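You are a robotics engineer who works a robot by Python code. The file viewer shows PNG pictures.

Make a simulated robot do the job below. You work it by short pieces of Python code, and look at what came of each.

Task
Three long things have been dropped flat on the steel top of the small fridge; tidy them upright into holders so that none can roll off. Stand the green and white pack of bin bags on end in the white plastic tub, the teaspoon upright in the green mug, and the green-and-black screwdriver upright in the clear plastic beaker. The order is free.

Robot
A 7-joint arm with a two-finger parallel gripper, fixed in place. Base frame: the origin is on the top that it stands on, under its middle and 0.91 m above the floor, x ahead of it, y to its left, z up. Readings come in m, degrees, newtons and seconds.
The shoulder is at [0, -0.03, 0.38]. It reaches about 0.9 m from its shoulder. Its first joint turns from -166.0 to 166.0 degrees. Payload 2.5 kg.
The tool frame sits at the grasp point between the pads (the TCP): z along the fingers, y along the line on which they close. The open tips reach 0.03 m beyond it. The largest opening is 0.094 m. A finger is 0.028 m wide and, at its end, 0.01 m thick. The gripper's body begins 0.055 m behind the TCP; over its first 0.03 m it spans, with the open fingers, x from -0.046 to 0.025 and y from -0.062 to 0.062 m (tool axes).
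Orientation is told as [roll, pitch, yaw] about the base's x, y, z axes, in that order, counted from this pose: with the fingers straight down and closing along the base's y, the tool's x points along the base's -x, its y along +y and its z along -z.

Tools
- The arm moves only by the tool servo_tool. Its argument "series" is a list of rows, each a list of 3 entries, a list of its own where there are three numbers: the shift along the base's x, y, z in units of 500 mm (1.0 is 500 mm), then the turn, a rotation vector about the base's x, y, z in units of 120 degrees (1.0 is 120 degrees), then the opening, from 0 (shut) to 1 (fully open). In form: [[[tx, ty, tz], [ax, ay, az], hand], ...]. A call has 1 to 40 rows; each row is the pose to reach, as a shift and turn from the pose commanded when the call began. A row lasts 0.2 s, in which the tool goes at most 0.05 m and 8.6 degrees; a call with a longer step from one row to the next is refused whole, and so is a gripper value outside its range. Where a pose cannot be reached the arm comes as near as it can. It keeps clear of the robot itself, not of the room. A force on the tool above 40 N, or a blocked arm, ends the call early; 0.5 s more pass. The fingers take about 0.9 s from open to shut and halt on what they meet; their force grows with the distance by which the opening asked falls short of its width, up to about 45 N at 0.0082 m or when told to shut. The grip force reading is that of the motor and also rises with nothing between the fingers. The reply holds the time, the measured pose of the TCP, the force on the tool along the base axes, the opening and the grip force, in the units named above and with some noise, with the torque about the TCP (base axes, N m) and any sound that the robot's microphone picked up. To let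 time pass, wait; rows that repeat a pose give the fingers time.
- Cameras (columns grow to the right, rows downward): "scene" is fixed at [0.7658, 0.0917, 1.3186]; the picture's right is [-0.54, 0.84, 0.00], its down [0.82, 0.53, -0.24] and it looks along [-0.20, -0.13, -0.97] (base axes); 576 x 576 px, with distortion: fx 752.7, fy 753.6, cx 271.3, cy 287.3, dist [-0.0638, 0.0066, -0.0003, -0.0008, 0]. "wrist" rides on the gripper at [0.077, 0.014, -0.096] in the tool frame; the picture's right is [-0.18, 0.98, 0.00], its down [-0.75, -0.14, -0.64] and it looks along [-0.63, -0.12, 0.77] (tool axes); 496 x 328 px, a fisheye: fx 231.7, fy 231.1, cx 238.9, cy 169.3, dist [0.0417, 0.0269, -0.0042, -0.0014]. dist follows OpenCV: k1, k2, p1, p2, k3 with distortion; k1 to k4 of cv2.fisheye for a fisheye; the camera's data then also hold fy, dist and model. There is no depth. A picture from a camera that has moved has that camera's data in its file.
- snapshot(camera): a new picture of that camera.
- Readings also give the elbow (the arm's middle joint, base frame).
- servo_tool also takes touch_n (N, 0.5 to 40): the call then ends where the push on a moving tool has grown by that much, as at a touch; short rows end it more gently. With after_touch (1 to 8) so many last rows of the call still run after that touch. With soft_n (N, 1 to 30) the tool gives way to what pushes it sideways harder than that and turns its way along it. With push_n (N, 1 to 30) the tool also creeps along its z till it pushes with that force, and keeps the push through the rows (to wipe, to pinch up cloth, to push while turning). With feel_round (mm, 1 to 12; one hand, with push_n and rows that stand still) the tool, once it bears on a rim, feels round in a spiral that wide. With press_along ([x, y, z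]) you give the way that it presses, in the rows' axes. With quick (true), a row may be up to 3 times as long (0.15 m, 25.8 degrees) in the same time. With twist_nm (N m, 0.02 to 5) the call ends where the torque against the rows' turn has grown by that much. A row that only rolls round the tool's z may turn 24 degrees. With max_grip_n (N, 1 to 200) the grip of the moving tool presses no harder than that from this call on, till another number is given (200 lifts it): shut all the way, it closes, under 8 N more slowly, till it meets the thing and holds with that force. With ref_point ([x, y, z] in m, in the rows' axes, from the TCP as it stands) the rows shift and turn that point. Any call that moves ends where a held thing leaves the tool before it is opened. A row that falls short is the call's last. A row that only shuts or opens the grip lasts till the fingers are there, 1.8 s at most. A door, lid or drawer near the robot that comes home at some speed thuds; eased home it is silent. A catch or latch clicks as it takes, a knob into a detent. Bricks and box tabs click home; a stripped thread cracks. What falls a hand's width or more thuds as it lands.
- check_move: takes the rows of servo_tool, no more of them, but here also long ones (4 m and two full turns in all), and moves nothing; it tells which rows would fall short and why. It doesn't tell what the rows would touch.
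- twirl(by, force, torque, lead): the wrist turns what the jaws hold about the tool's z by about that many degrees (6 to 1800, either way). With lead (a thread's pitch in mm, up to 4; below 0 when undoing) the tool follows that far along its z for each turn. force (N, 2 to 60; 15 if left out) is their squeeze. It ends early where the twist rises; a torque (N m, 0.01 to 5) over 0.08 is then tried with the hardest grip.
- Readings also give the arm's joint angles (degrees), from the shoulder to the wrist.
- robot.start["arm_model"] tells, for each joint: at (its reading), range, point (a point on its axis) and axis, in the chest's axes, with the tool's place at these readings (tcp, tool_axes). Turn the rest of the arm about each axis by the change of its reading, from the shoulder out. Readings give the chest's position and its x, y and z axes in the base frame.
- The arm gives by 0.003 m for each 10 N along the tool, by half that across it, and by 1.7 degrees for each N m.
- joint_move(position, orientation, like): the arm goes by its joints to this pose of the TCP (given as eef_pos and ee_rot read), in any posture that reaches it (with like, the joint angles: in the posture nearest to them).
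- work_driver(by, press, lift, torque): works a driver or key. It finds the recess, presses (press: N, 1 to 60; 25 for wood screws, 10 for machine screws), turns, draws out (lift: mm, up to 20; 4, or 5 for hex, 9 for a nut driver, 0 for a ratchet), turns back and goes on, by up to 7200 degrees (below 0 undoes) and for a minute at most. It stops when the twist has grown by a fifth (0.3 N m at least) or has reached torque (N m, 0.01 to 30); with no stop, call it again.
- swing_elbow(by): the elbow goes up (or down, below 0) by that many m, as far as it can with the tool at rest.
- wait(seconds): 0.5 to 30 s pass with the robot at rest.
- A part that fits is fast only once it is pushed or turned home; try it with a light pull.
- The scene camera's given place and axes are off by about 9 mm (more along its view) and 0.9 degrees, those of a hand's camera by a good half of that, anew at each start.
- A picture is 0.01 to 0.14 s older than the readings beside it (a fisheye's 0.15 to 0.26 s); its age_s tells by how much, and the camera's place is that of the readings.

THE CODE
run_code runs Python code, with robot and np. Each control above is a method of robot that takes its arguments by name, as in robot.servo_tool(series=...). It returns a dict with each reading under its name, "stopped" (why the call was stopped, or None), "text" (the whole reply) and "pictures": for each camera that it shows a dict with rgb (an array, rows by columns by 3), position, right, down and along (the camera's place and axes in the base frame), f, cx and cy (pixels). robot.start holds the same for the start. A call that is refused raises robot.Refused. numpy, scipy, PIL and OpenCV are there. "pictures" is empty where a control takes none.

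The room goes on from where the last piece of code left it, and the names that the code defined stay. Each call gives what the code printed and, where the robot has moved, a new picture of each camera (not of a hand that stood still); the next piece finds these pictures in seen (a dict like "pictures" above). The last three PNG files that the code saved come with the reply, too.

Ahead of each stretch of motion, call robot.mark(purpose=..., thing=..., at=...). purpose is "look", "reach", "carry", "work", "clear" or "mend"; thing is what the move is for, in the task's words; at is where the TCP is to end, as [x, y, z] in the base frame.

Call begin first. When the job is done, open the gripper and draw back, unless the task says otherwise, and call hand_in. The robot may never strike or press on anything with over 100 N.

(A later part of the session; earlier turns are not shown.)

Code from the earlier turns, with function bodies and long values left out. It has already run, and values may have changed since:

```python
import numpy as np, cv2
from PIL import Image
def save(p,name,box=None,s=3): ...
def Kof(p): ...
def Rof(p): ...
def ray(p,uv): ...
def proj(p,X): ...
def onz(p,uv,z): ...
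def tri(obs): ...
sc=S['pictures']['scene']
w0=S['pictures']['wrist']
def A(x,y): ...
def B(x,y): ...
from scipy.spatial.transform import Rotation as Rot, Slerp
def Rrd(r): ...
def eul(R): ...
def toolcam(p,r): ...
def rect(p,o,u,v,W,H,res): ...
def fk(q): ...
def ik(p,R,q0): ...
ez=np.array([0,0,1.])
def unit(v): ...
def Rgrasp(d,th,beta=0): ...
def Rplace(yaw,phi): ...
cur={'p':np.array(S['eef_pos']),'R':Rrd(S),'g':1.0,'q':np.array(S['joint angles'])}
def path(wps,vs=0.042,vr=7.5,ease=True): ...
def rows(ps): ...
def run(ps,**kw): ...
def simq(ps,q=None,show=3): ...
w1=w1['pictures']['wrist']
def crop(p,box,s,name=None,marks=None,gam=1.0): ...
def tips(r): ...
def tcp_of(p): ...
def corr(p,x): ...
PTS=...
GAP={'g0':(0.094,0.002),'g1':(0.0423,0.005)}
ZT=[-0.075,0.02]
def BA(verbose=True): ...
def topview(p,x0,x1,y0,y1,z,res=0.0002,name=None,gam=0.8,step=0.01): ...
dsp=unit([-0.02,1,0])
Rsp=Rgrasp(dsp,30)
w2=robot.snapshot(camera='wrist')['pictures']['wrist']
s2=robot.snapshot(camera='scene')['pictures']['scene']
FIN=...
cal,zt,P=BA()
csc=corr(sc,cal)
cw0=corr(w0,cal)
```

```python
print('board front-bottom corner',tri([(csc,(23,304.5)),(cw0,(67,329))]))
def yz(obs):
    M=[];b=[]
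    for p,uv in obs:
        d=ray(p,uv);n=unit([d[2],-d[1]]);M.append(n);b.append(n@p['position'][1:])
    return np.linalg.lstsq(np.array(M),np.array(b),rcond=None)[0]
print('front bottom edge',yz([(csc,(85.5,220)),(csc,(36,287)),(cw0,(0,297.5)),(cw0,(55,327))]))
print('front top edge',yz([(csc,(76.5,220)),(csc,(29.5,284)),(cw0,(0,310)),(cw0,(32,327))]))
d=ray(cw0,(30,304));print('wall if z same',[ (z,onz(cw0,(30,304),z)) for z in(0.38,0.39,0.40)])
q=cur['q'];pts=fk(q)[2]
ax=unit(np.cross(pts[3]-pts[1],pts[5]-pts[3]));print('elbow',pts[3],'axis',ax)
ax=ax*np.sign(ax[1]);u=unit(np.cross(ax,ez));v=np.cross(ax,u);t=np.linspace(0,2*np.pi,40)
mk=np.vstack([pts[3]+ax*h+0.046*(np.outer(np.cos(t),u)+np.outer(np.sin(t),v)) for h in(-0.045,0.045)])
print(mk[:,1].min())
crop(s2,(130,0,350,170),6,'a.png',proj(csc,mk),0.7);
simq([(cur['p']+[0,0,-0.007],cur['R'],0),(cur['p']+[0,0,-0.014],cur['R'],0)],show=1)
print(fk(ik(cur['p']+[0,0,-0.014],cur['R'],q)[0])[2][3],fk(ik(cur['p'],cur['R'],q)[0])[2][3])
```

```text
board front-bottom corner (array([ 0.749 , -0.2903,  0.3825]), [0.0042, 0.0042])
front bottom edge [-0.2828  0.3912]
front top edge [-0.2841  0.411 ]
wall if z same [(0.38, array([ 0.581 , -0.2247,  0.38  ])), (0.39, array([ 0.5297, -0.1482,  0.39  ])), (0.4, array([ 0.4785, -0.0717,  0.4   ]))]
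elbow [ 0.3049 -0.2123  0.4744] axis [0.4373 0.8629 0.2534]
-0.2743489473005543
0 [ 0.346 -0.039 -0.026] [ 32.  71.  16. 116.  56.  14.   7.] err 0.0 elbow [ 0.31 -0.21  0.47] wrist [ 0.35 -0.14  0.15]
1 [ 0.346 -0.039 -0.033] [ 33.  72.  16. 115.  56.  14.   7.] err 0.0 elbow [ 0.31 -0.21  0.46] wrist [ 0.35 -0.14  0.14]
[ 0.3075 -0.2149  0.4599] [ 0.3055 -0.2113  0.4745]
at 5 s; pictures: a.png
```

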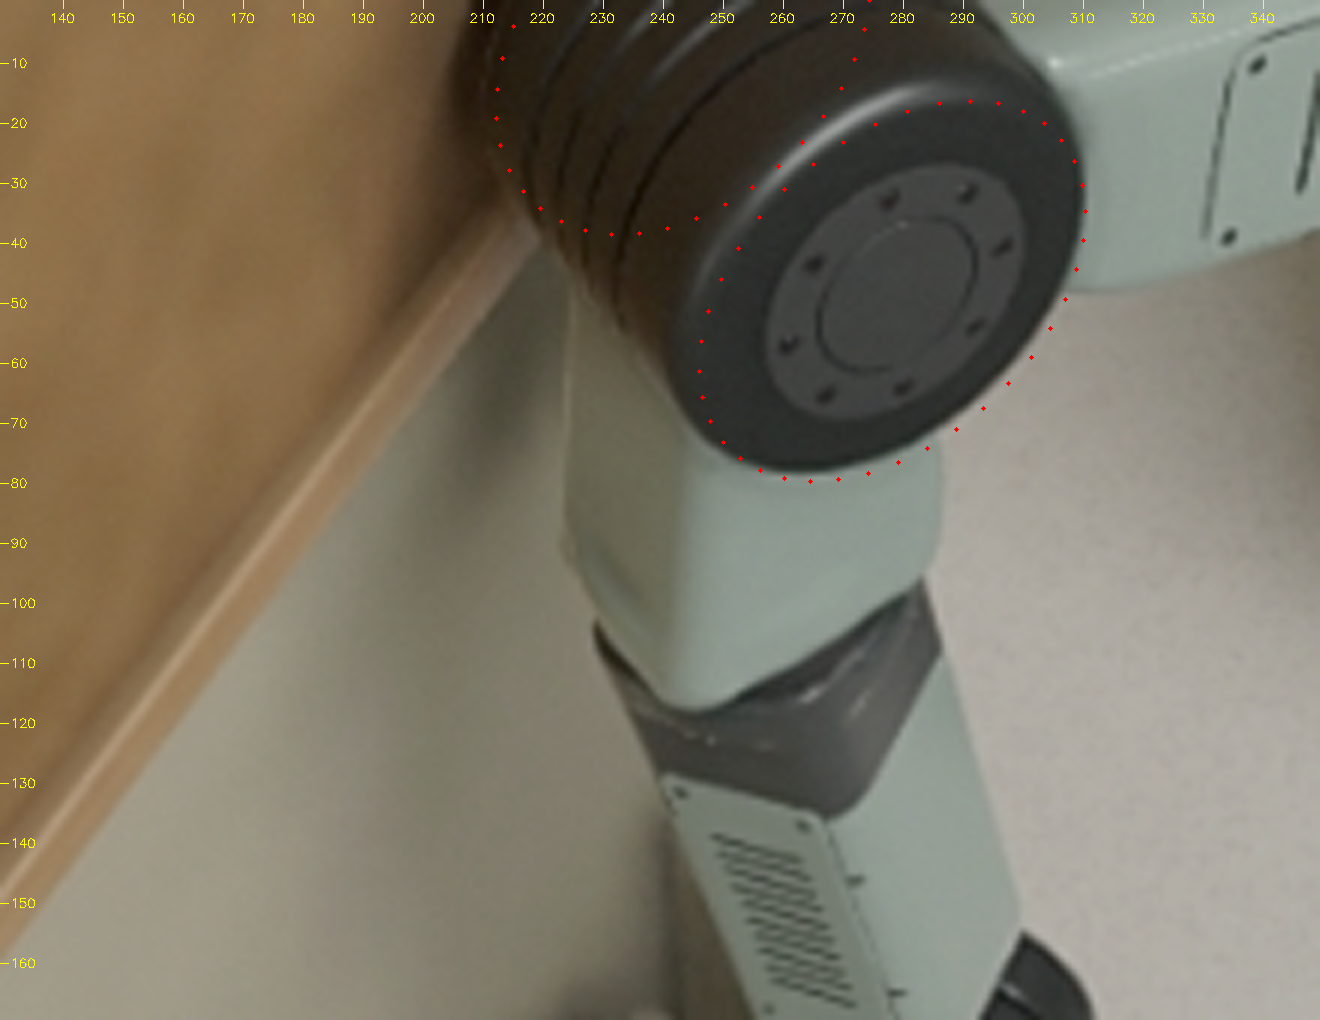

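```python
sh,el,wr=pts[1],pts[3],pts[5];a=unit(wr-sh)
for ang in(0,-5,-10,-15,-20,5,10,15,20): print(ang,sh+Rot.from_rotvec(a*np.radians(ang)).apply(el-sh))
robot.mark(purpose='reach',thing='teaspoon',at=[0.3465,-0.039,-0.033])
r=robot.swing_elbow(by=0.015);print(r['text']);cur['q']=np.array(r['joint angles'])
```

```text
0 [ 0.3049 -0.2123  0.4744]
-5 [ 0.3149 -0.1913  0.4796]
-10 [ 0.324  -0.1697  0.483 ]
-15 [ 0.3322 -0.1474  0.4847]
-20 [ 0.3394 -0.1248  0.4846]
5 [ 0.2942 -0.2323  0.4675]
10 [ 0.2827 -0.2513  0.459 ]
15 [ 0.2706 -0.2691  0.449 ]
20 [ 0.2579 -0.2856  0.4374]
time_s: 6.0
eef_pos: [0.3457, -0.039, -0.0195]
ee_rot: [0.1, 29.9, -88.7]
contact_force: [-0.9, -0.2, 1.0]
torque: [-0.01, 0.03, -0.01]
gripper_width: 0.0237
grasp_force: 0.0
joint angles: [19.5, 67.7, 1.8, 116.8, 77.1, 27.1, -8.1]
elbow: [0.3334, -0.1436, 0.4854]
chest position: [-0.0003, 0.0014, 0.3804]
chest axes: [[1.0, -0.0001, 0.0], [0.0001, 1.0, 0.0], [0.0, 0.0, 1.0]]
at 6 s; pictures: scene, wrist
```

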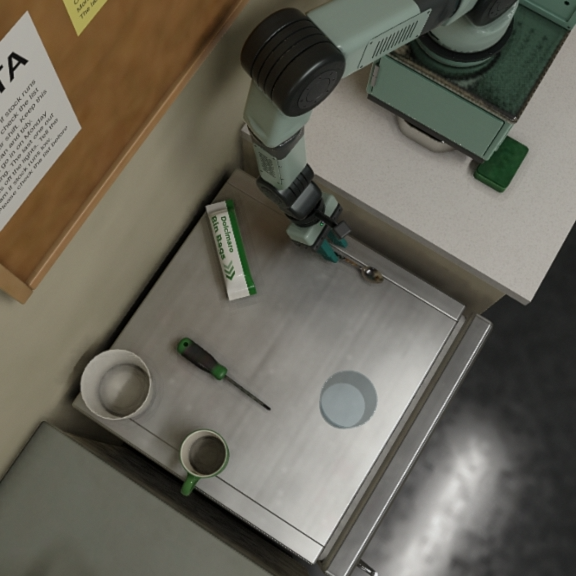

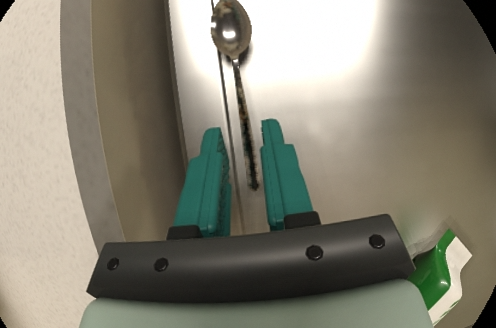

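```python
import time
w2b=seen['wrist']
p0=cur['p'].copy()
ps=[(p0+[0,0,-d],cur['R'],0.25) for d in np.r_[0.003,0.006,np.arange(0.0075,0.024,0.0015)]]
r3=run(ps,touch_n=3)
print(r3['stopped'])
```

```text
time_s: 7.6
eef_pos: [0.3464, -0.0379, -0.0277]
ee_rot: [0.0, 29.9, -88.8]
contact_force: [-0.1, -0.2, -0.3]
torque: [0.01, 0.0, -0.02]
gripper_width: 0.0237
grasp_force: 0.1
joint angles: [19.7, 68.9, 2.1, 115.8, 77.3, 26.7, -8.4]
elbow: [0.3313, -0.1461, 0.4784]
joints allow a turn about the tool's z of: [180.0, -300.0]
chest position: [-0.0003, 0.0014, 0.3804]
chest axes: [[1.0, 0.0, 0.0], [0.0, 1.0, 0.0], [0.0, 0.0, 1.0]]
stopped in row 5: the force on the tool changed by as much as was asked; the commanded pose now lies on the row's line, as far along as the tool got
stopped in row 5: the force on the tool changed by as much as was asked; the commanded pose now lies on the row's line, as far along as the tool got
at 8 s; pictures: scene, wrist
```

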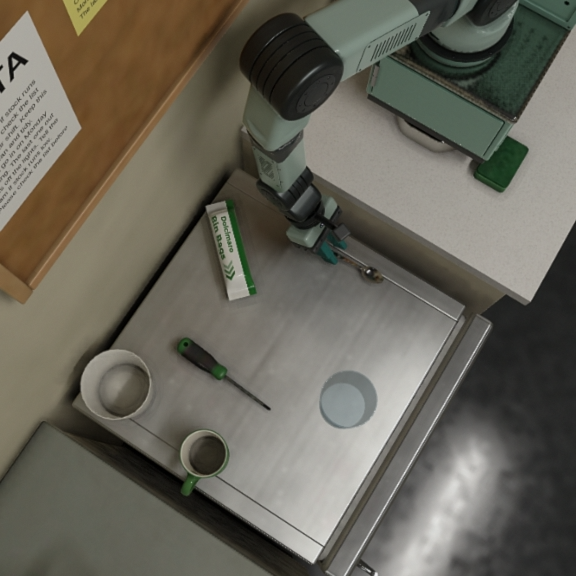

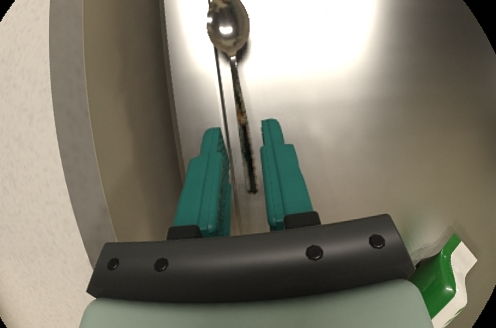

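```python
cur['R']=Rsp; cur['p']=np.array([0.3461,-0.0387,-0.0277])
r4=run([(cur['p'],cur['R'],0.0)],max_grip_n=30)
time.sleep(0.3)
w3=robot.snapshot(camera='wrist')['pictures']['wrist']
crop(w3,(160,0,330,220),6,'a.png',None,0.8);
```

```text
time_s: 8.7
eef_pos: [0.3445, -0.0374, -0.027]
ee_rot: [0.1, 30.1, -89.0]
contact_force: [0.2, -0.3, 0.4]
mean force: [-0.03, -0.25, 0.25]
torque: [0.03, 0.0, -0.02]
gripper_width: 0.0073
grasp_force: 33.4
joint angles: [19.8, 68.9, 2.3, 116.0, 77.6, 26.5, -8.6]
elbow: [0.3354, -0.1481, 0.4783]
joints allow a turn about the tool's z of: [180.0, -300.0]
chest position: [-0.0003, 0.0014, 0.3804]
chest axes: [[1.0, 0.0, 0.0], [0.0, 1.0, 0.0], [0.0, 0.0, 1.0]]
at 9 s; pictures: scene, wrist, a.png
```

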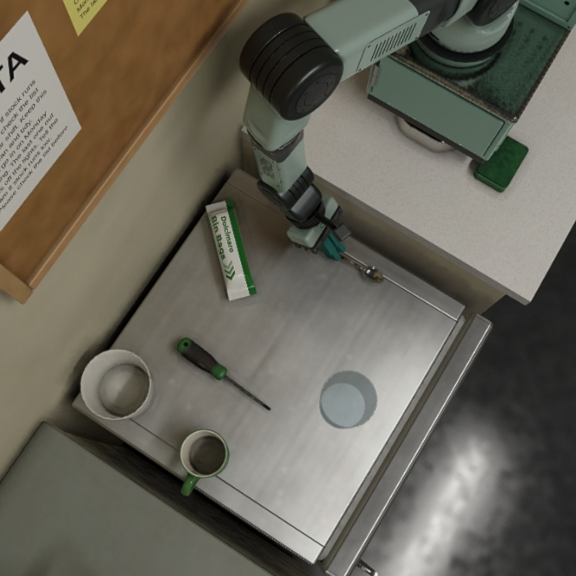

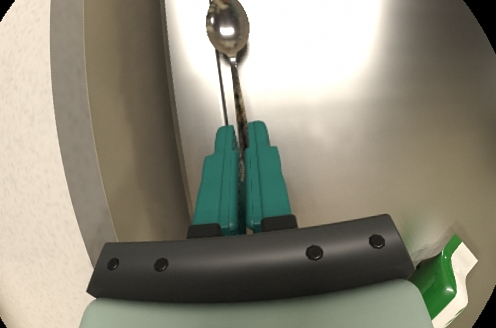

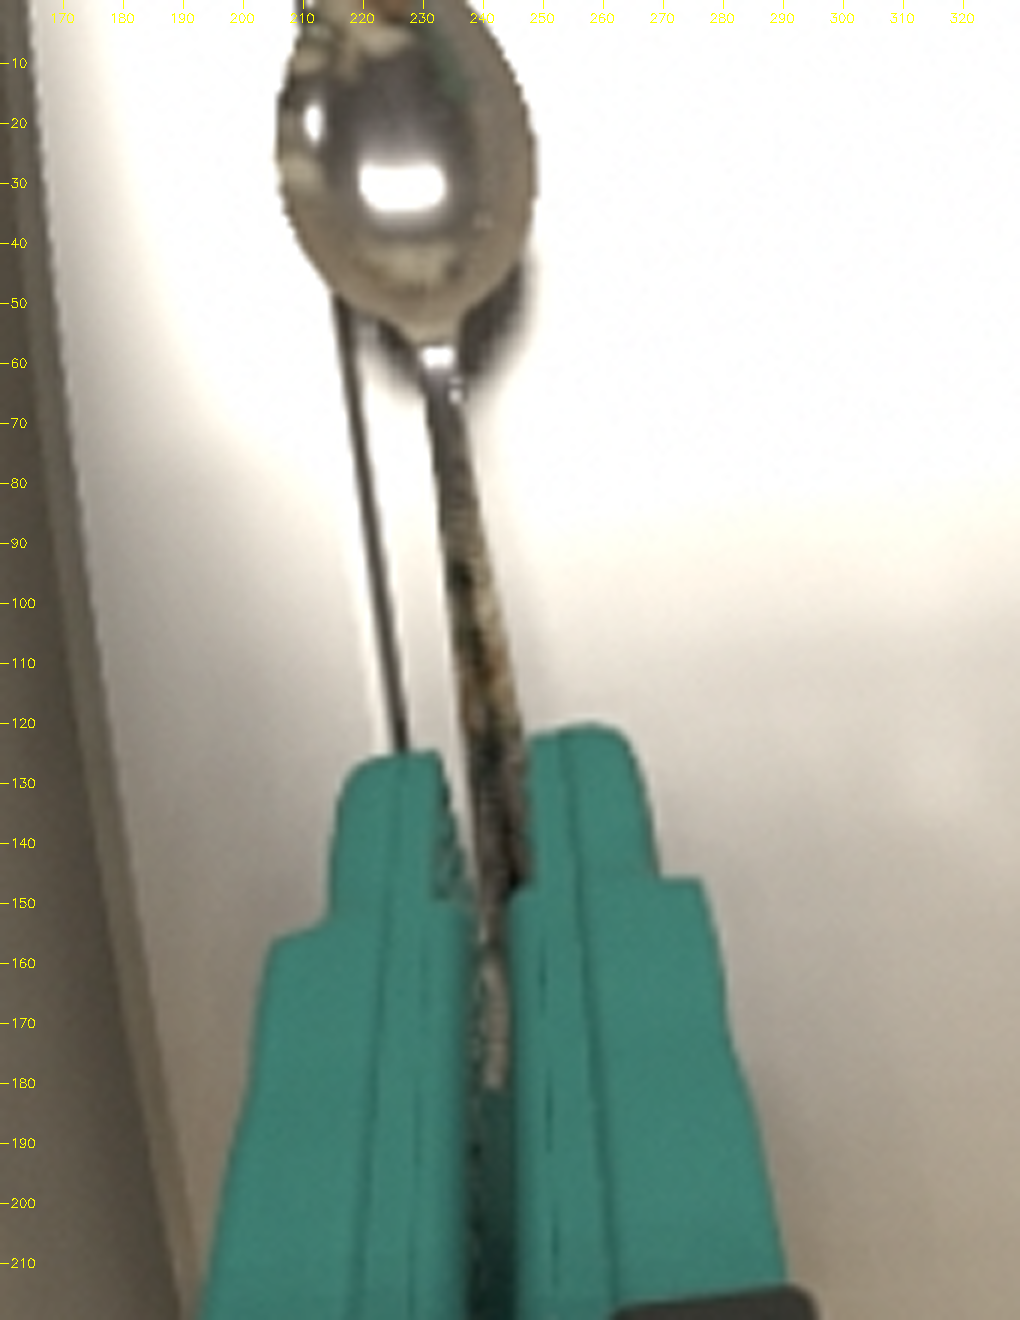

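```python
ZT[:]=[-0.0607,0.001]
GAP['g3']=(0.0085,0.002)
FIN+=[(w3,w3,'g3',1,-1,(232.7,124.8)),(w3,w3,'g3',1,1,(247,122))]
cal,zt,P=BA();csc=corr(sc,cal);cw0=corr(w0,cal)
Rg=cur['R'];pg=cur['p'].copy()
sp_tip=Rg.T@(np.array([0.3455,0.0785,-0.049])-pg); sp_end=Rg.T@(np.array([0.3466,-0.061,-0.057])-pg);print(sp_tip,sp_end)
mug=P['mugtop']
def simall(ps,pts_tool,q=None,show=2):
    q=cur['q'] if q is None else q
    for i,(p,R,g) in enumerate(ps):
        q,e=ik(p,R,q)
        if i%show==0 or i==len(ps)-1: print(i,p.round(3),q.round(0),'e',round(e,1),'elb',fk(q)[2][3].round(2),'wr',fk(q)[2][5].round(2),'pts',[(p+R@t).round(3).tolist() for t in pts_tool])
    return q
Rm=Rplace(0,48)
print('spoon axis',Rm@unit(sp_end-sp_tip))
pm=np.array([mug[0]+0.005,mug[1],mug[2]+0.025])-Rm@sp_tip
ps=path([(pg+[0.005,0,0.04],Rg,0),([0.50,-0.035,0.12],Rplace(35,28)@Rot.from_rotvec([0,0,0]).as_matrix(),0),([0.68,-0.025,0.19],Rplace(3,42),0),(pm,Rm,0)])
print(len(ps));qm=simall(ps,[sp_tip])
simall([(pm-[0,0,d],Rm,0) for d in(.03,.06,.09,.115)],[sp_tip],qm,1)
```

```text
cal [ 0.0037 -0.0013  0.0017 -0.0029 -0.0044 -0.0065 -0.0006  0.0051  0.01
  0.0117  0.0056  0.0061] 
zt -0.061011155602639325 0.0010236141625723206 gaps [0.0968 0.0486 0.0301 0.0088]
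corner [ 0.2972 -0.2765 -0.0613] [0.0022 0.0023 0.0015] [[0.6, -0.0], [-0.5, 1.0]]
seamL [ 0.3343 -0.2773 -0.0609] [0.0019 0.0019 0.0014] [[-0.1, 0.3], [-0.2, -0.3]]
seamR [ 0.3344  0.2349 -0.0611] [0.0016 0.0013 0.0014] [[0.0, -0.3], [0.2, 0.2]]
seamFR [ 0.8106  0.2327 -0.061 ] [0.0026 0.0021 0.0014] [[0.1, 0.1], [-0.3, 0.1]]
sdtip [ 0.6587  0.0291 -0.0565] [0.0019 0.0015 0.0023] [[0.7, 0.1], [0.4, -0.4], [0.3, 0.6]]
spend [ 0.3465 -0.0611 -0.0581] [0.0007 0.0014 0.0051] [[-1.0, -1.5], [0.2, 0.0], [-0.3, -0.4], [0.2, -0.0]]
sptip [ 0.3462  0.0783 -0.0503] [0.0008 0.0012 0.0028] [[-0.5, 0.9], [-0.3, -0.2], [-0.3, -0.1]]
mugtop [ 0.7866 -0.0223  0.0316] [0.0022 0.0022 0.0037] [[-0.1, -0.1], [0.3, 0.0]]
bktop [0.5835 0.1336 0.0427] [0.0016 0.0014 0.0032] [[-0.1, -0.1], [0.2, 0.0]]
bkbot [ 0.5821  0.1337 -0.0642] [0.0018 0.0015 0.0043] [[-0.1, -0.1], [0.2, 0.0]]
c1 [ 0.4959 -0.1058 -0.0353] [0.0014 0.0011 0.0021] [[0.1, -0.6], [0.2, 0.8], [0.4, -0.0], [-0.4, -0.1]]
c2 [ 0.5335 -0.1413 -0.0389] [0.0015 0.0013 0.002 ] [[0.2, 0.3], [0.0, 0.3], [-0.4, 0.1], [0.2, 0.1]]
c3 [ 0.3668 -0.2436 -0.0353] [0.0019 0.0024 0.0042] [[0.0, 0.0], [-0.0, -0.0]]
c4 [ 0.4036 -0.2791 -0.0347] [0.0019 0.0026 0.0042] [[0.0, 0.3], [-0.3, -0.1]]
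[[-0.0, -0.1], [0.5, 2.0], [-0.0, 0.1], [-0.1, 0.2], [-0.1, -0.6], [0.7, 0.8], [-0.4, 0.1], [0.3, -1.3], [-0.4, -1.1], [-0.7, 0.8], [-0.1, 0.6], [-0.1, 0.7], [0.0, -0.4], [0.0, -0.1], [-0.4, 0.0], [1.4, -1.6], [0.2, 0.7], [0.0, -0.7], [0.0, -0.2]]
[0.0908 0.0017 0.077 ] [-0.034   0.0001  0.0142]
spoon axis [ 0.2636 -0.0121  0.9646]
28
0 [ 0.349 -0.039 -0.004] [ 19.  65.   1. 118.  75.  28.  -5.] e 0.0 elb [ 0.33 -0.14  0.5 ] wr [ 0.35 -0.14  0.17] pts [[0.348, 0.079, -0.025]]
2 [ 0.36  -0.039  0.03 ] [ 16.  59.   1. 120.  71.  27.  -9.] e 0.0 elb [ 0.32 -0.12  0.54] wr [ 0.36 -0.13  0.21] pts [[0.342, 0.076, 0.003]]
4 [ 0.371 -0.039  0.048] [ 15.  55.   2. 121.  68.  23. -17.] e 0.0 elb [ 0.31 -0.11  0.56] wr [ 0.37 -0.12  0.24] pts [[0.333, 0.068, 0.011]]
6 [ 0.382 -0.038  0.061] [ 16.  53.   4. 122.  65.  19. -27.] e 0.0 elb [ 0.3  -0.11  0.57] wr [ 0.37 -0.11  0.25] pts [[0.328, 0.056, 0.012]]
8 [ 0.394 -0.038  0.07 ] [ 18.  51.   9. 122.  63.  13. -38.] e 0.0 elb [ 0.29 -0.12  0.58] wr [ 0.38 -0.1   0.26] pts [[0.328, 0.039, 0.008]]
10 [ 0.408 -0.038  0.077] [ 22.  51.  15. 122.  58.   7. -48.] e 0.0 elb [ 0.29 -0.14  0.58] wr [ 0.38 -0.09  0.27] pts [[0.336, 0.021, 0.003]]
12 [ 0.424 -0.037  0.084] [ 26.  51.  21. 122.  52.   1. -56.] e 0.0 elb [ 0.28 -0.15  0.58] wr [ 0.38 -0.09  0.28] pts [[0.351, 0.0, -0.003]]
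14 [ 0.443 -0.037  0.091] [ 29.  52.  24. 121.  44.  -2. -63.] e 0.0 elb [ 0.28 -0.16  0.58] wr [ 0.39 -0.09  0.28] pts [[0.375, -0.02, -0.005]]
16 [ 0.466 -0.036  0.101] [ 30.  52.  27. 119.  36.  -4. -70.] e 0.0 elb [ 0.28 -0.17  0.58] wr [ 0.4  -0.09  0.29] pts [[0.409, -0.039, -0.003]]
18 [ 0.493 -0.035  0.116] [ 31.  52.  29. 116.  29.  -3. -77.] e 0.0 elb [ 0.27 -0.18  0.58] wr [ 0.42 -0.09  0.3 ] pts [[0.452, -0.056, 0.006]]
20 [ 0.542 -0.032  0.144] [ 30.  51.  31. 112.  33.  -8. -73.] e 0.0 elb [ 0.27 -0.17  0.58] wr [ 0.44 -0.08  0.32] pts [[0.51, -0.047, 0.03]]
22 [ 0.628 -0.027  0.181] [ 18.  51.  23.  99.  45.  -7. -67.] e 0.0 elb [ 0.29 -0.11  0.58] wr [ 0.5  -0.05  0.34] pts [[0.605, -0.031, 0.064]]
24 [ 0.711 -0.025  0.189] [  4.  56.   7.  82.  57.  -3. -63.] e 0.0 elb [ 0.32 -0.05  0.55] wr [ 0.57 -0.03  0.34] pts [[0.698, -0.023, 0.071]]
26 [ 0.781 -0.024  0.18 ] [ -7.  68. -13.  61.  59.   8. -49.] e 0.0 elb [0.35 0.   0.49] wr [ 0.63 -0.02  0.32] pts [[0.775, -0.022, 0.061]]
27 [ 0.795 -0.024  0.176] [ -8.  71. -17.  55.  59.  11. -44.] e 0.0 elb [0.36 0.01 0.46] wr [ 0.64 -0.02  0.31] pts [[0.792, -0.022, 0.057]]
0 [ 0.795 -0.024  0.146] [ -7.  74. -14.  53.  59.   8. -47.] e 0.0 elb [0.36 0.   0.44] wr [ 0.64 -0.02  0.28] pts [[0.792, -0.022, 0.027]]
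1 [ 0.795 -0.024  0.116] [ -5.  78. -12.  51.  59.   6. -49.] e 0.0 elb [ 0.36 -0.    0.42] wr [ 0.64 -0.02  0.25] pts [[0.792, -0.022, -0.003]]
2 [ 0.795 -0.024  0.086] [ -5.  82. -10.  48.  59.   5. -49.] e 0.0 elb [ 0.37 -0.01  0.4 ] wr [ 0.64 -0.02  0.22] pts [[0.792, -0.022, -0.033]]
3 [ 0.795 -0.024  0.061] [ -4.  86. -10.  44.  59.   5. -49.] e 0.0 elb [ 0.37 -0.01  0.37] wr [ 0.64 -0.02  0.2 ] pts [[0.792, -0.022, -0.058]]
at 9 s; pictures: none, as the robot has not moved
```

```python
def mix(Ra,Rb,t): return Slerp([0,1],Rot.from_matrix(np.array([Ra,Rb])))(t).as_matrix()
Rm=Rplace(0,49)
pm=np.array([mug[0]+0.003,mug[1],mug[2]+0.028])-Rm@sp_tip
ps=path([(pg+[0.004,0,0.04],Rg,0),([0.50,-0.036,0.135],mix(Rg,Rm,.38),0),([0.68,-0.028,0.185],mix(Rg,Rm,.8),0),(pm,Rm,0)],vs=0.036,vr=6.5)
print(len(ps));qm=simall(ps,[sp_tip],show=1)
simall([(pm-[0,0,d],Rm,0) for d in(.03,.06,.09,.115)],[sp_tip],qm,1)
print(robot.check_move(series=rows(ps+[(pm-[0,0,d],Rm,0) for d in(.03,.06,.09,.115)]))['text'])
```

```text
19
0 [ 0.347 -0.039 -0.007] [ 19.  66.   1. 118.  76.  28.  -6.] e 0.0 elb [ 0.33 -0.14  0.5 ] wr [ 0.35 -0.14  0.17] pts [[0.347, 0.079, -0.028]]
1 [ 0.354 -0.039  0.024] [ 17.  60.   1. 120.  74.  28.  -4.] e 0.0 elb [ 0.32 -0.13  0.53] wr [ 0.35 -0.14  0.2 ] pts [[0.35, 0.078, -0.0]]
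2 [ 0.369 -0.038  0.05 ] [ 15.  55.   0. 122.  72.  26.  -5.] e 0.0 elb [ 0.31 -0.11  0.56] wr [ 0.36 -0.12  0.24] pts [[0.358, 0.076, 0.017]]
3 [ 0.391 -0.038  0.073] [ 11.  51.  -2. 121.  69.  24.  -3.] e 0.0 elb [ 0.3  -0.09  0.58] wr [ 0.38 -0.11  0.26] pts [[0.374, 0.072, 0.032]]
4 [ 0.419 -0.038  0.093] [  7.  48.  -4. 119.  65.  24.  -1.] e 0.0 elb [ 0.3  -0.07  0.59] wr [ 0.4  -0.1   0.29] pts [[0.396, 0.069, 0.044]]
5 [ 0.449 -0.037  0.111] [  2.  47.  -7. 115.  61.  24.   1.] e 0.0 elb [ 0.29 -0.05  0.6 ] wr [ 0.42 -0.09  0.31] pts [[0.421, 0.064, 0.053]]
6 [ 0.478 -0.037  0.125] [ -1.  46.  -9. 112.  57.  23.   2.] e 0.0 elb [ 0.29 -0.03  0.61] wr [ 0.44 -0.08  0.32] pts [[0.447, 0.058, 0.06]]
7 [ 0.504 -0.036  0.137] [ -4.  46. -11. 109.  55.  22.   1.] e 0.0 elb [ 0.29 -0.02  0.61] wr [ 0.46 -0.07  0.33] pts [[0.471, 0.052, 0.064]]
8 [ 0.529 -0.035  0.147] [ -5.  46. -12. 106.  53.  20.  -0.] e 0.0 elb [ 0.29 -0.01  0.61] wr [ 0.47 -0.06  0.34] pts [[0.494, 0.045, 0.067]]
9 [ 0.554 -0.034  0.158] [ -7.  46. -13. 103.  51.  18.  -2.] e 0.0 elb [ 0.29 -0.    0.61] wr [ 0.49 -0.05  0.35] pts [[0.518, 0.038, 0.07]]
10 [ 0.578 -0.033  0.167] [ -8.  47. -13. 100.  49.  16.  -5.] e 0.0 elb [0.29 0.   0.6 ] wr [ 0.5  -0.04  0.36] pts [[0.544, 0.031, 0.072]]
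11 [ 0.604 -0.032  0.175] [ -8.  48. -13.  97.  47.  13.  -8.] e 0.0 elb [0.29 0.   0.6 ] wr [ 0.51 -0.04  0.36] pts [[0.571, 0.023, 0.074]]
12 [ 0.63  -0.03   0.181] [ -8.  50. -12.  93.  45.  11. -11.] e 0.0 elb [0.3  0.   0.59] wr [ 0.53 -0.03  0.36] pts [[0.6, 0.015, 0.075]]
13 [ 0.658 -0.029  0.184] [ -7.  52. -10.  89.  43.   8. -14.] e 0.0 elb [0.31 0.   0.58] wr [ 0.54 -0.03  0.36] pts [[0.632, 0.008, 0.074]]
14 [ 0.687 -0.028  0.185] [ -6.  55.  -9.  84.  40.   6. -18.] e 0.0 elb [ 0.32 -0.    0.56] wr [ 0.56 -0.02  0.35] pts [[0.666, -0.0, 0.071]]
15 [ 0.719 -0.027  0.184] [ -5.  58.  -7.  77.  38.   4. -21.] e 0.0 elb [ 0.33 -0.01  0.54] wr [ 0.58 -0.02  0.34] pts [[0.704, -0.008, 0.068]]
16 [ 0.754 -0.025  0.183] [ -4.  63.  -6.  69.  35.   4. -24.] e 0.0 elb [ 0.34 -0.01  0.51] wr [ 0.61 -0.02  0.33] pts [[0.744, -0.015, 0.064]]
17 [ 0.778 -0.024  0.18 ] [ -3.  67.  -6.  62.  33.   4. -26.] e 0.0 elb [ 0.35 -0.01  0.49] wr [ 0.63 -0.02  0.32] pts [[0.774, -0.02, 0.061]]
18 [ 0.791 -0.024  0.179] [ -3.  69.  -6.  58.  32.   5. -27.] e 0.0 elb [ 0.35 -0.01  0.48] wr [ 0.64 -0.02  0.31] pts [[0.79, -0.022, 0.06]]
0 [ 0.791 -0.024  0.149] [ -2.  72.  -4.  56.  32.   3. -28.] e 0.0 elb [ 0.36 -0.02  0.46] wr [ 0.64 -0.02  0.28] pts [[0.79, -0.022, 0.03]]
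1 [ 0.791 -0.024  0.119] [ -1.  76.  -2.  54.  31.   1. -29.] e 0.0 elb [ 0.36 -0.02  0.43] wr [ 0.64 -0.02  0.25] pts [[0.79, -0.022, -0.0]]
2 [ 0.791 -0.024  0.089] [ -1.  80.  -1.  51.  31.   0. -29.] e 0.0 elb [ 0.37 -0.02  0.41] wr [ 0.64 -0.02  0.22] pts [[0.79, -0.022, -0.03]]
3 [ 0.791 -0.024  0.064] [ -1.  84.  -1.  48.  31.  -0. -30.] e 0.0 elb [ 0.37 -0.03  0.38] wr [ 0.64 -0.02  0.2 ] pts [[0.79, -0.022, -0.055]]
every row is in reach
at 9 s; pictures: scene, wrist
```

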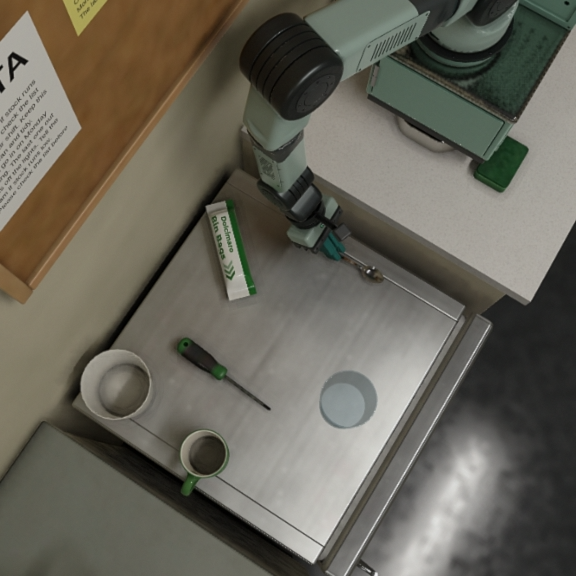

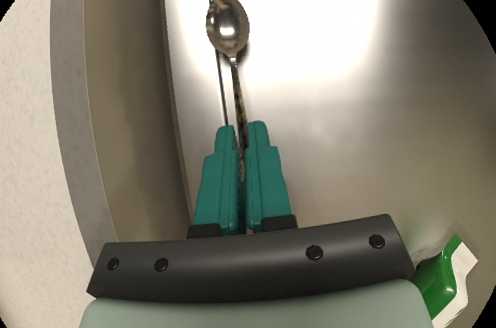

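```python
def snap():
    time.sleep(0.3)
    return robot.snapshot(camera='wrist')['pictures']['wrist'],robot.snapshot(camera='scene')['pictures']['scene']
robot.mark(purpose='carry',thing='teaspoon',at=(pm-[0,0,0.113]).round(3).tolist())
r5=run(ps)
w4,s4=snap();print(tcp_of(w4)[0],eul(tcp_of(w4)[1]))
crop(w4,(0,0,496,260),3,'a.png',None,0.8);crop(s4,(150,370,300,510),8,'b.png',proj(csc,[cur['p']+cur['R']@t for t in(sp_tip,sp_end)]),0.7);
```

```text
time_s: 10.2
eef_pos: [0.3917, -0.0379, 0.0732]
ee_rot: [8.6, 19.8, -74.5]
contact_force: [-0.3, -0.6, -0.2]
torque: [-0.05, 0.02, 0.03]
gripper_width: 0.0
grasp_force: 0.1
joint angles: [11.7, 51.1, -0.7, 121.0, 68.4, 23.8, -2.9]
elbow: [0.3016, -0.0957, 0.581]
joints allow a turn about the tool's z of: [180.0, -290.0]
chest position: [-0.0003, 0.0015, 0.3804]
chest axes: [[1.0, 0.0001, 0.0], [-0.0001, 1.0, 0.0], [0.0, 0.0, 1.0]]
stopped in row 6: the held thing left the tool; the commanded pose is now the measured one
[ 0.3917 -0.0395  0.075 ] [  8.6681  19.8666 -74.505 ]
at 10 s; pictures: scene, wrist, a.png, b.png
```

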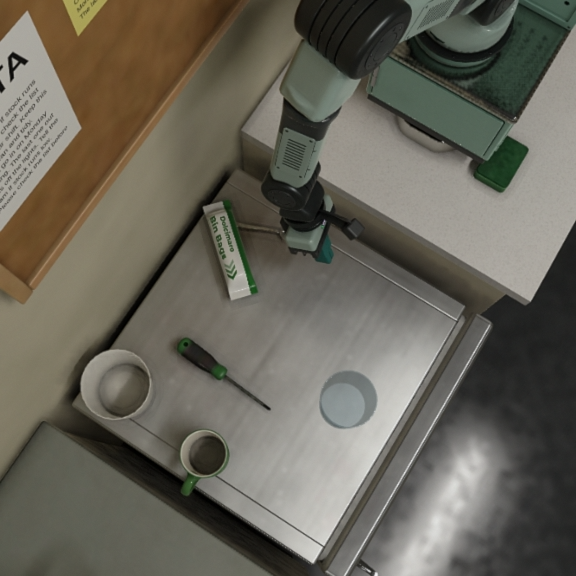

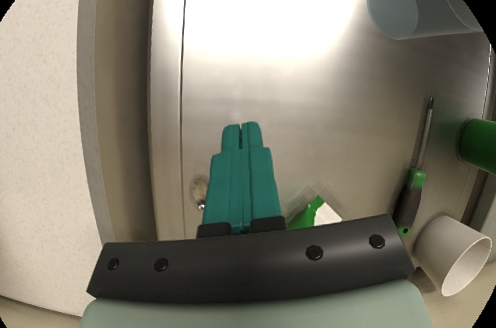

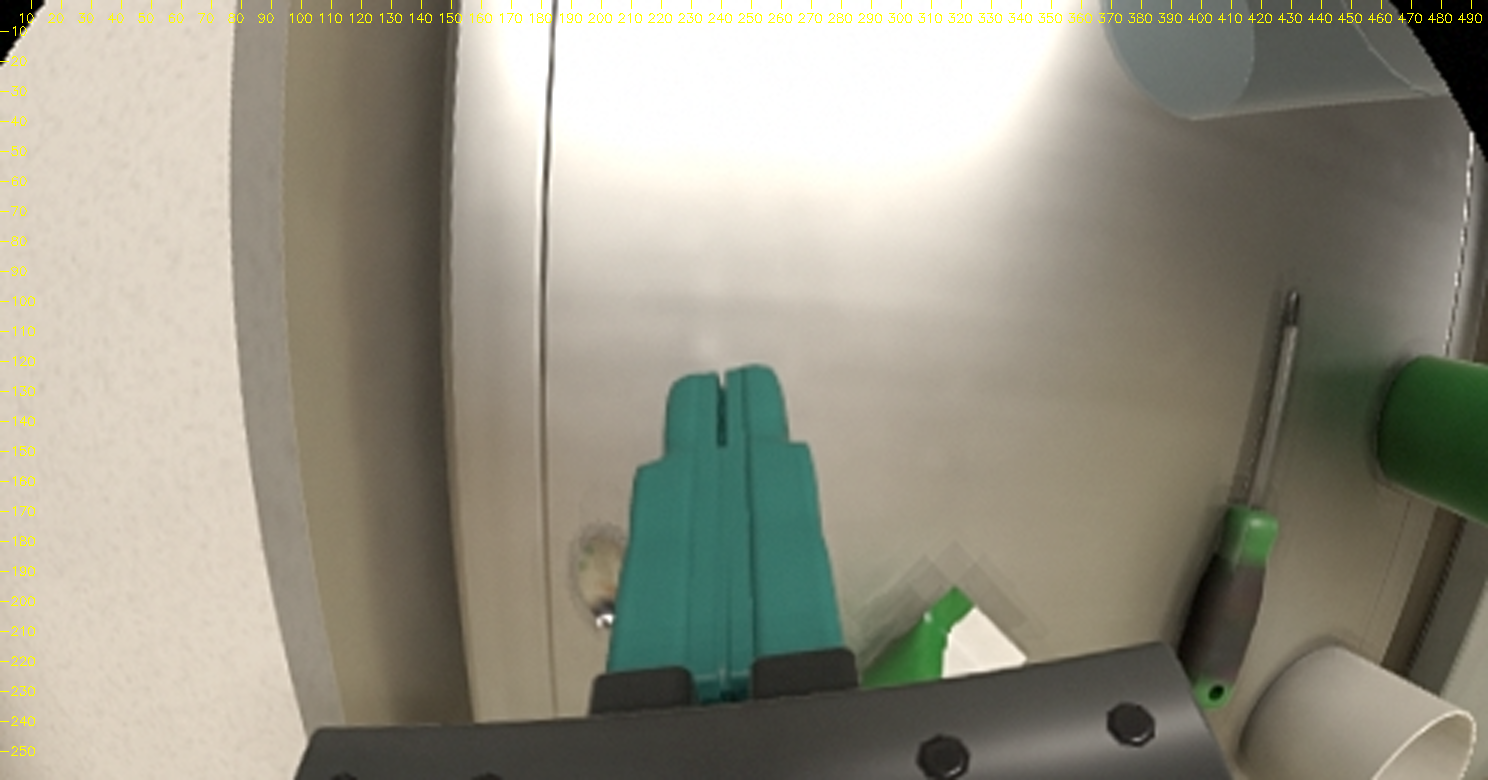

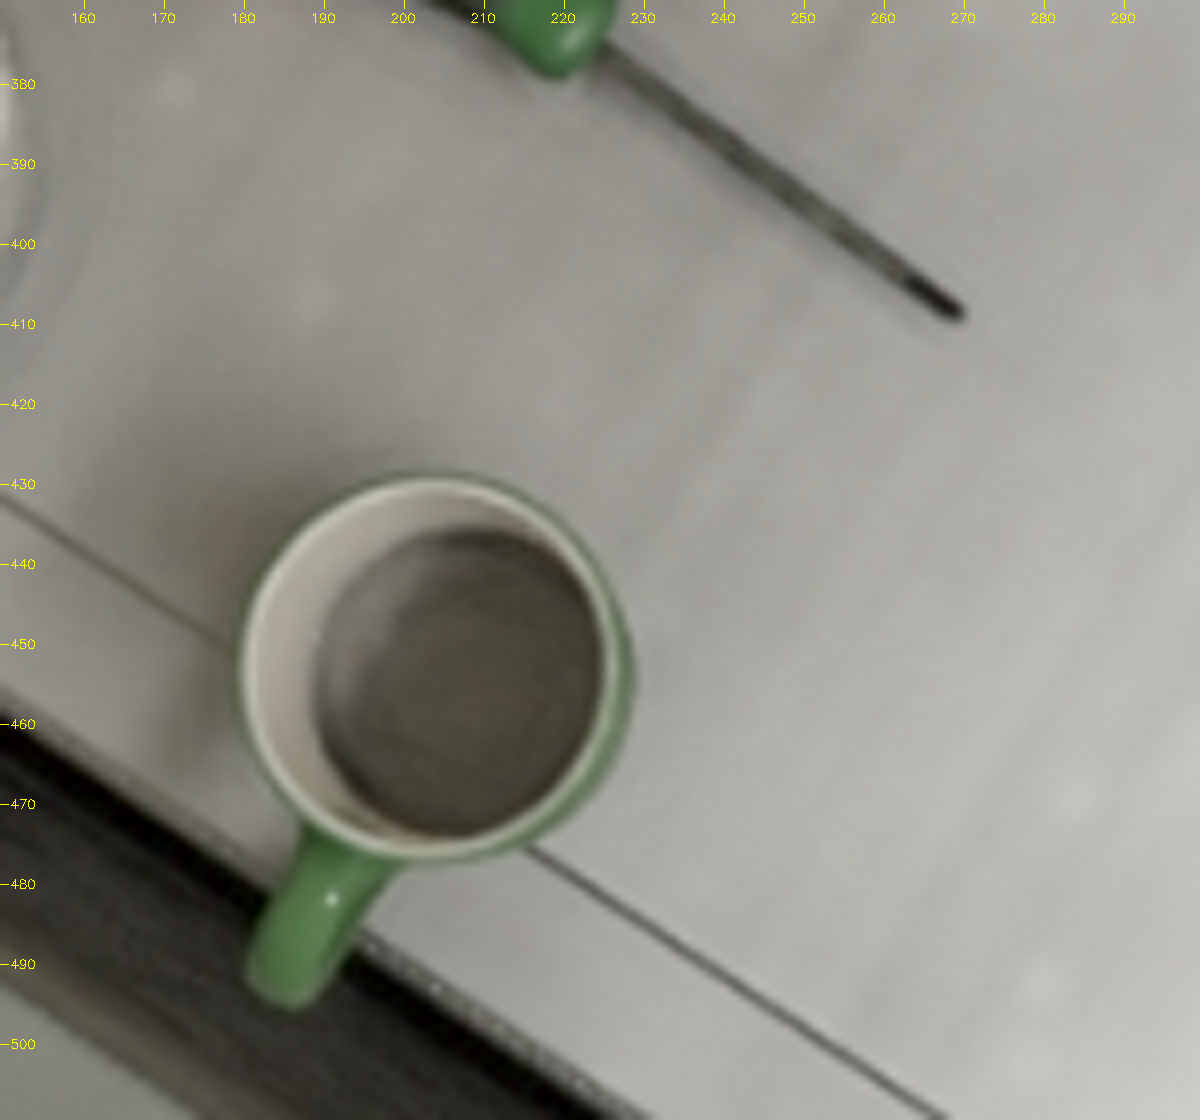

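```python
w4,s4=snap()
crop(s4,(190,180,350,310),8,'a.png',None,0.7);crop(w4,(160,150,360,250),7,'b.png',None,0.8)
Image.fromarray(np.hstack([topview(p,0.30,0.56,-0.30,-0.06,-0.055,0.0004,step=0.02) for p in (s4,sc)])).save('c.png')
```

```text
at 10 s; pictures: a.png, b.png, c.png
```

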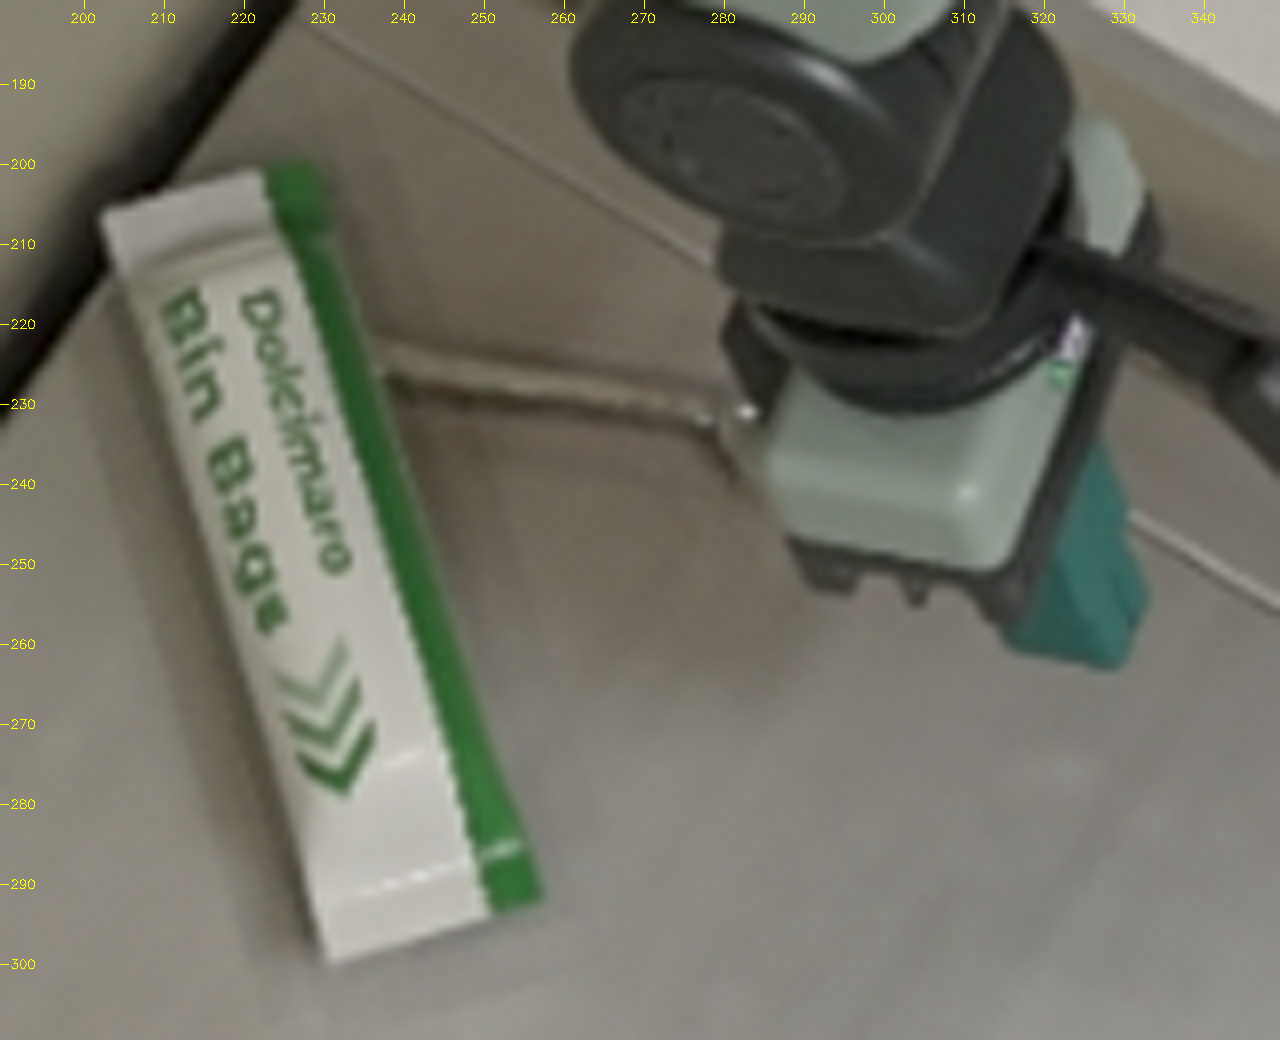

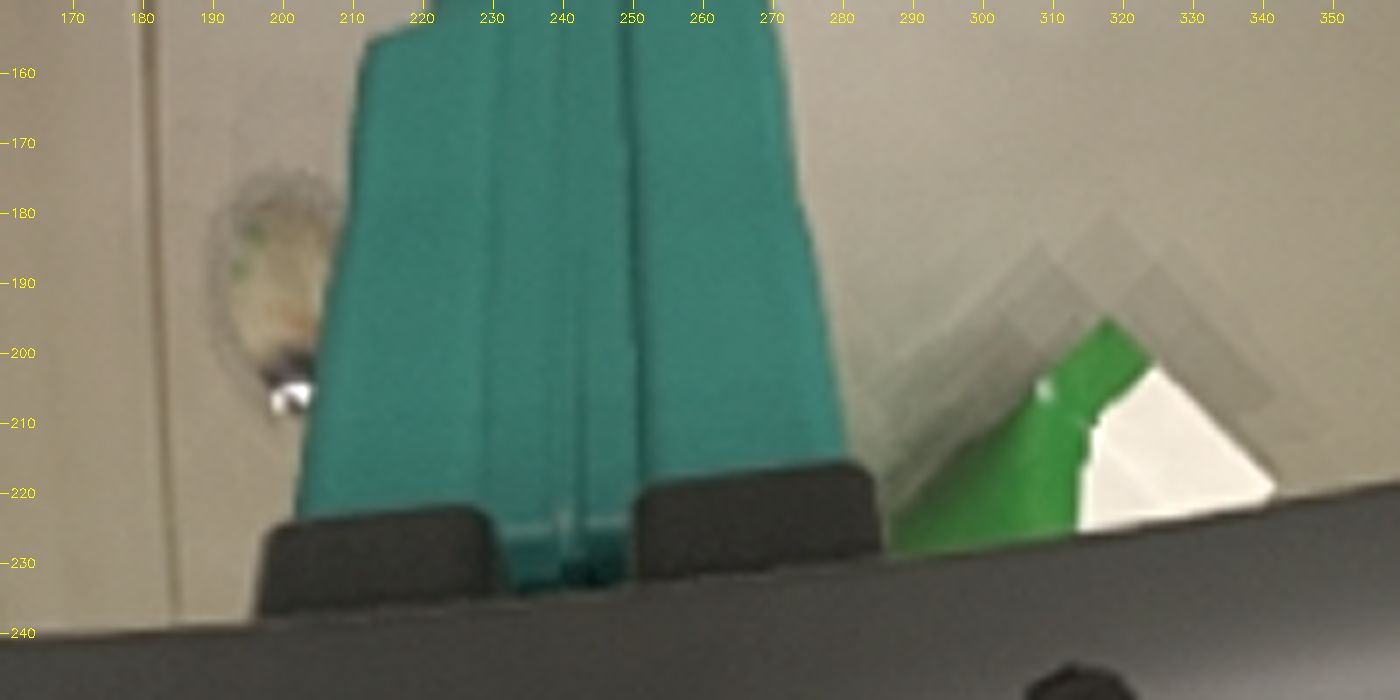

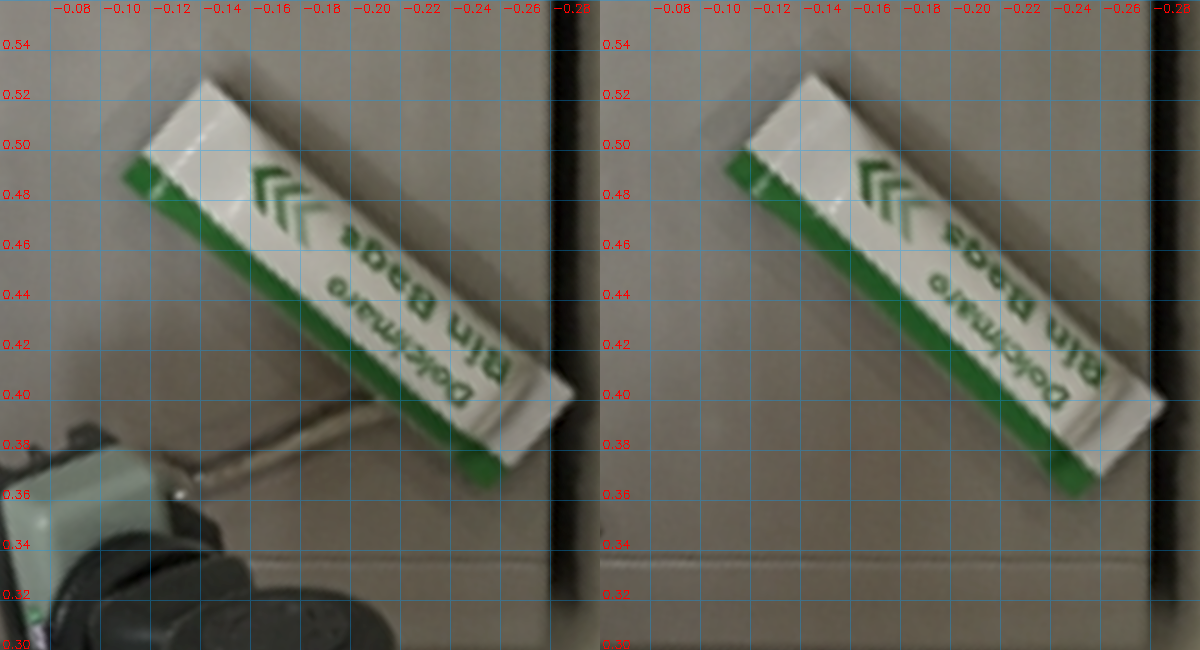

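```python
crop(w4,(385,200,496,305),10,'a.png',None,0.8);crop(s4,(70,335,230,430),9,'b.png',None,0.7);crop(w4,(380,85,496,245),7,'c.png',None,0.7);
```

```text
at 10 s; pictures: a.png, b.png, c.png
```

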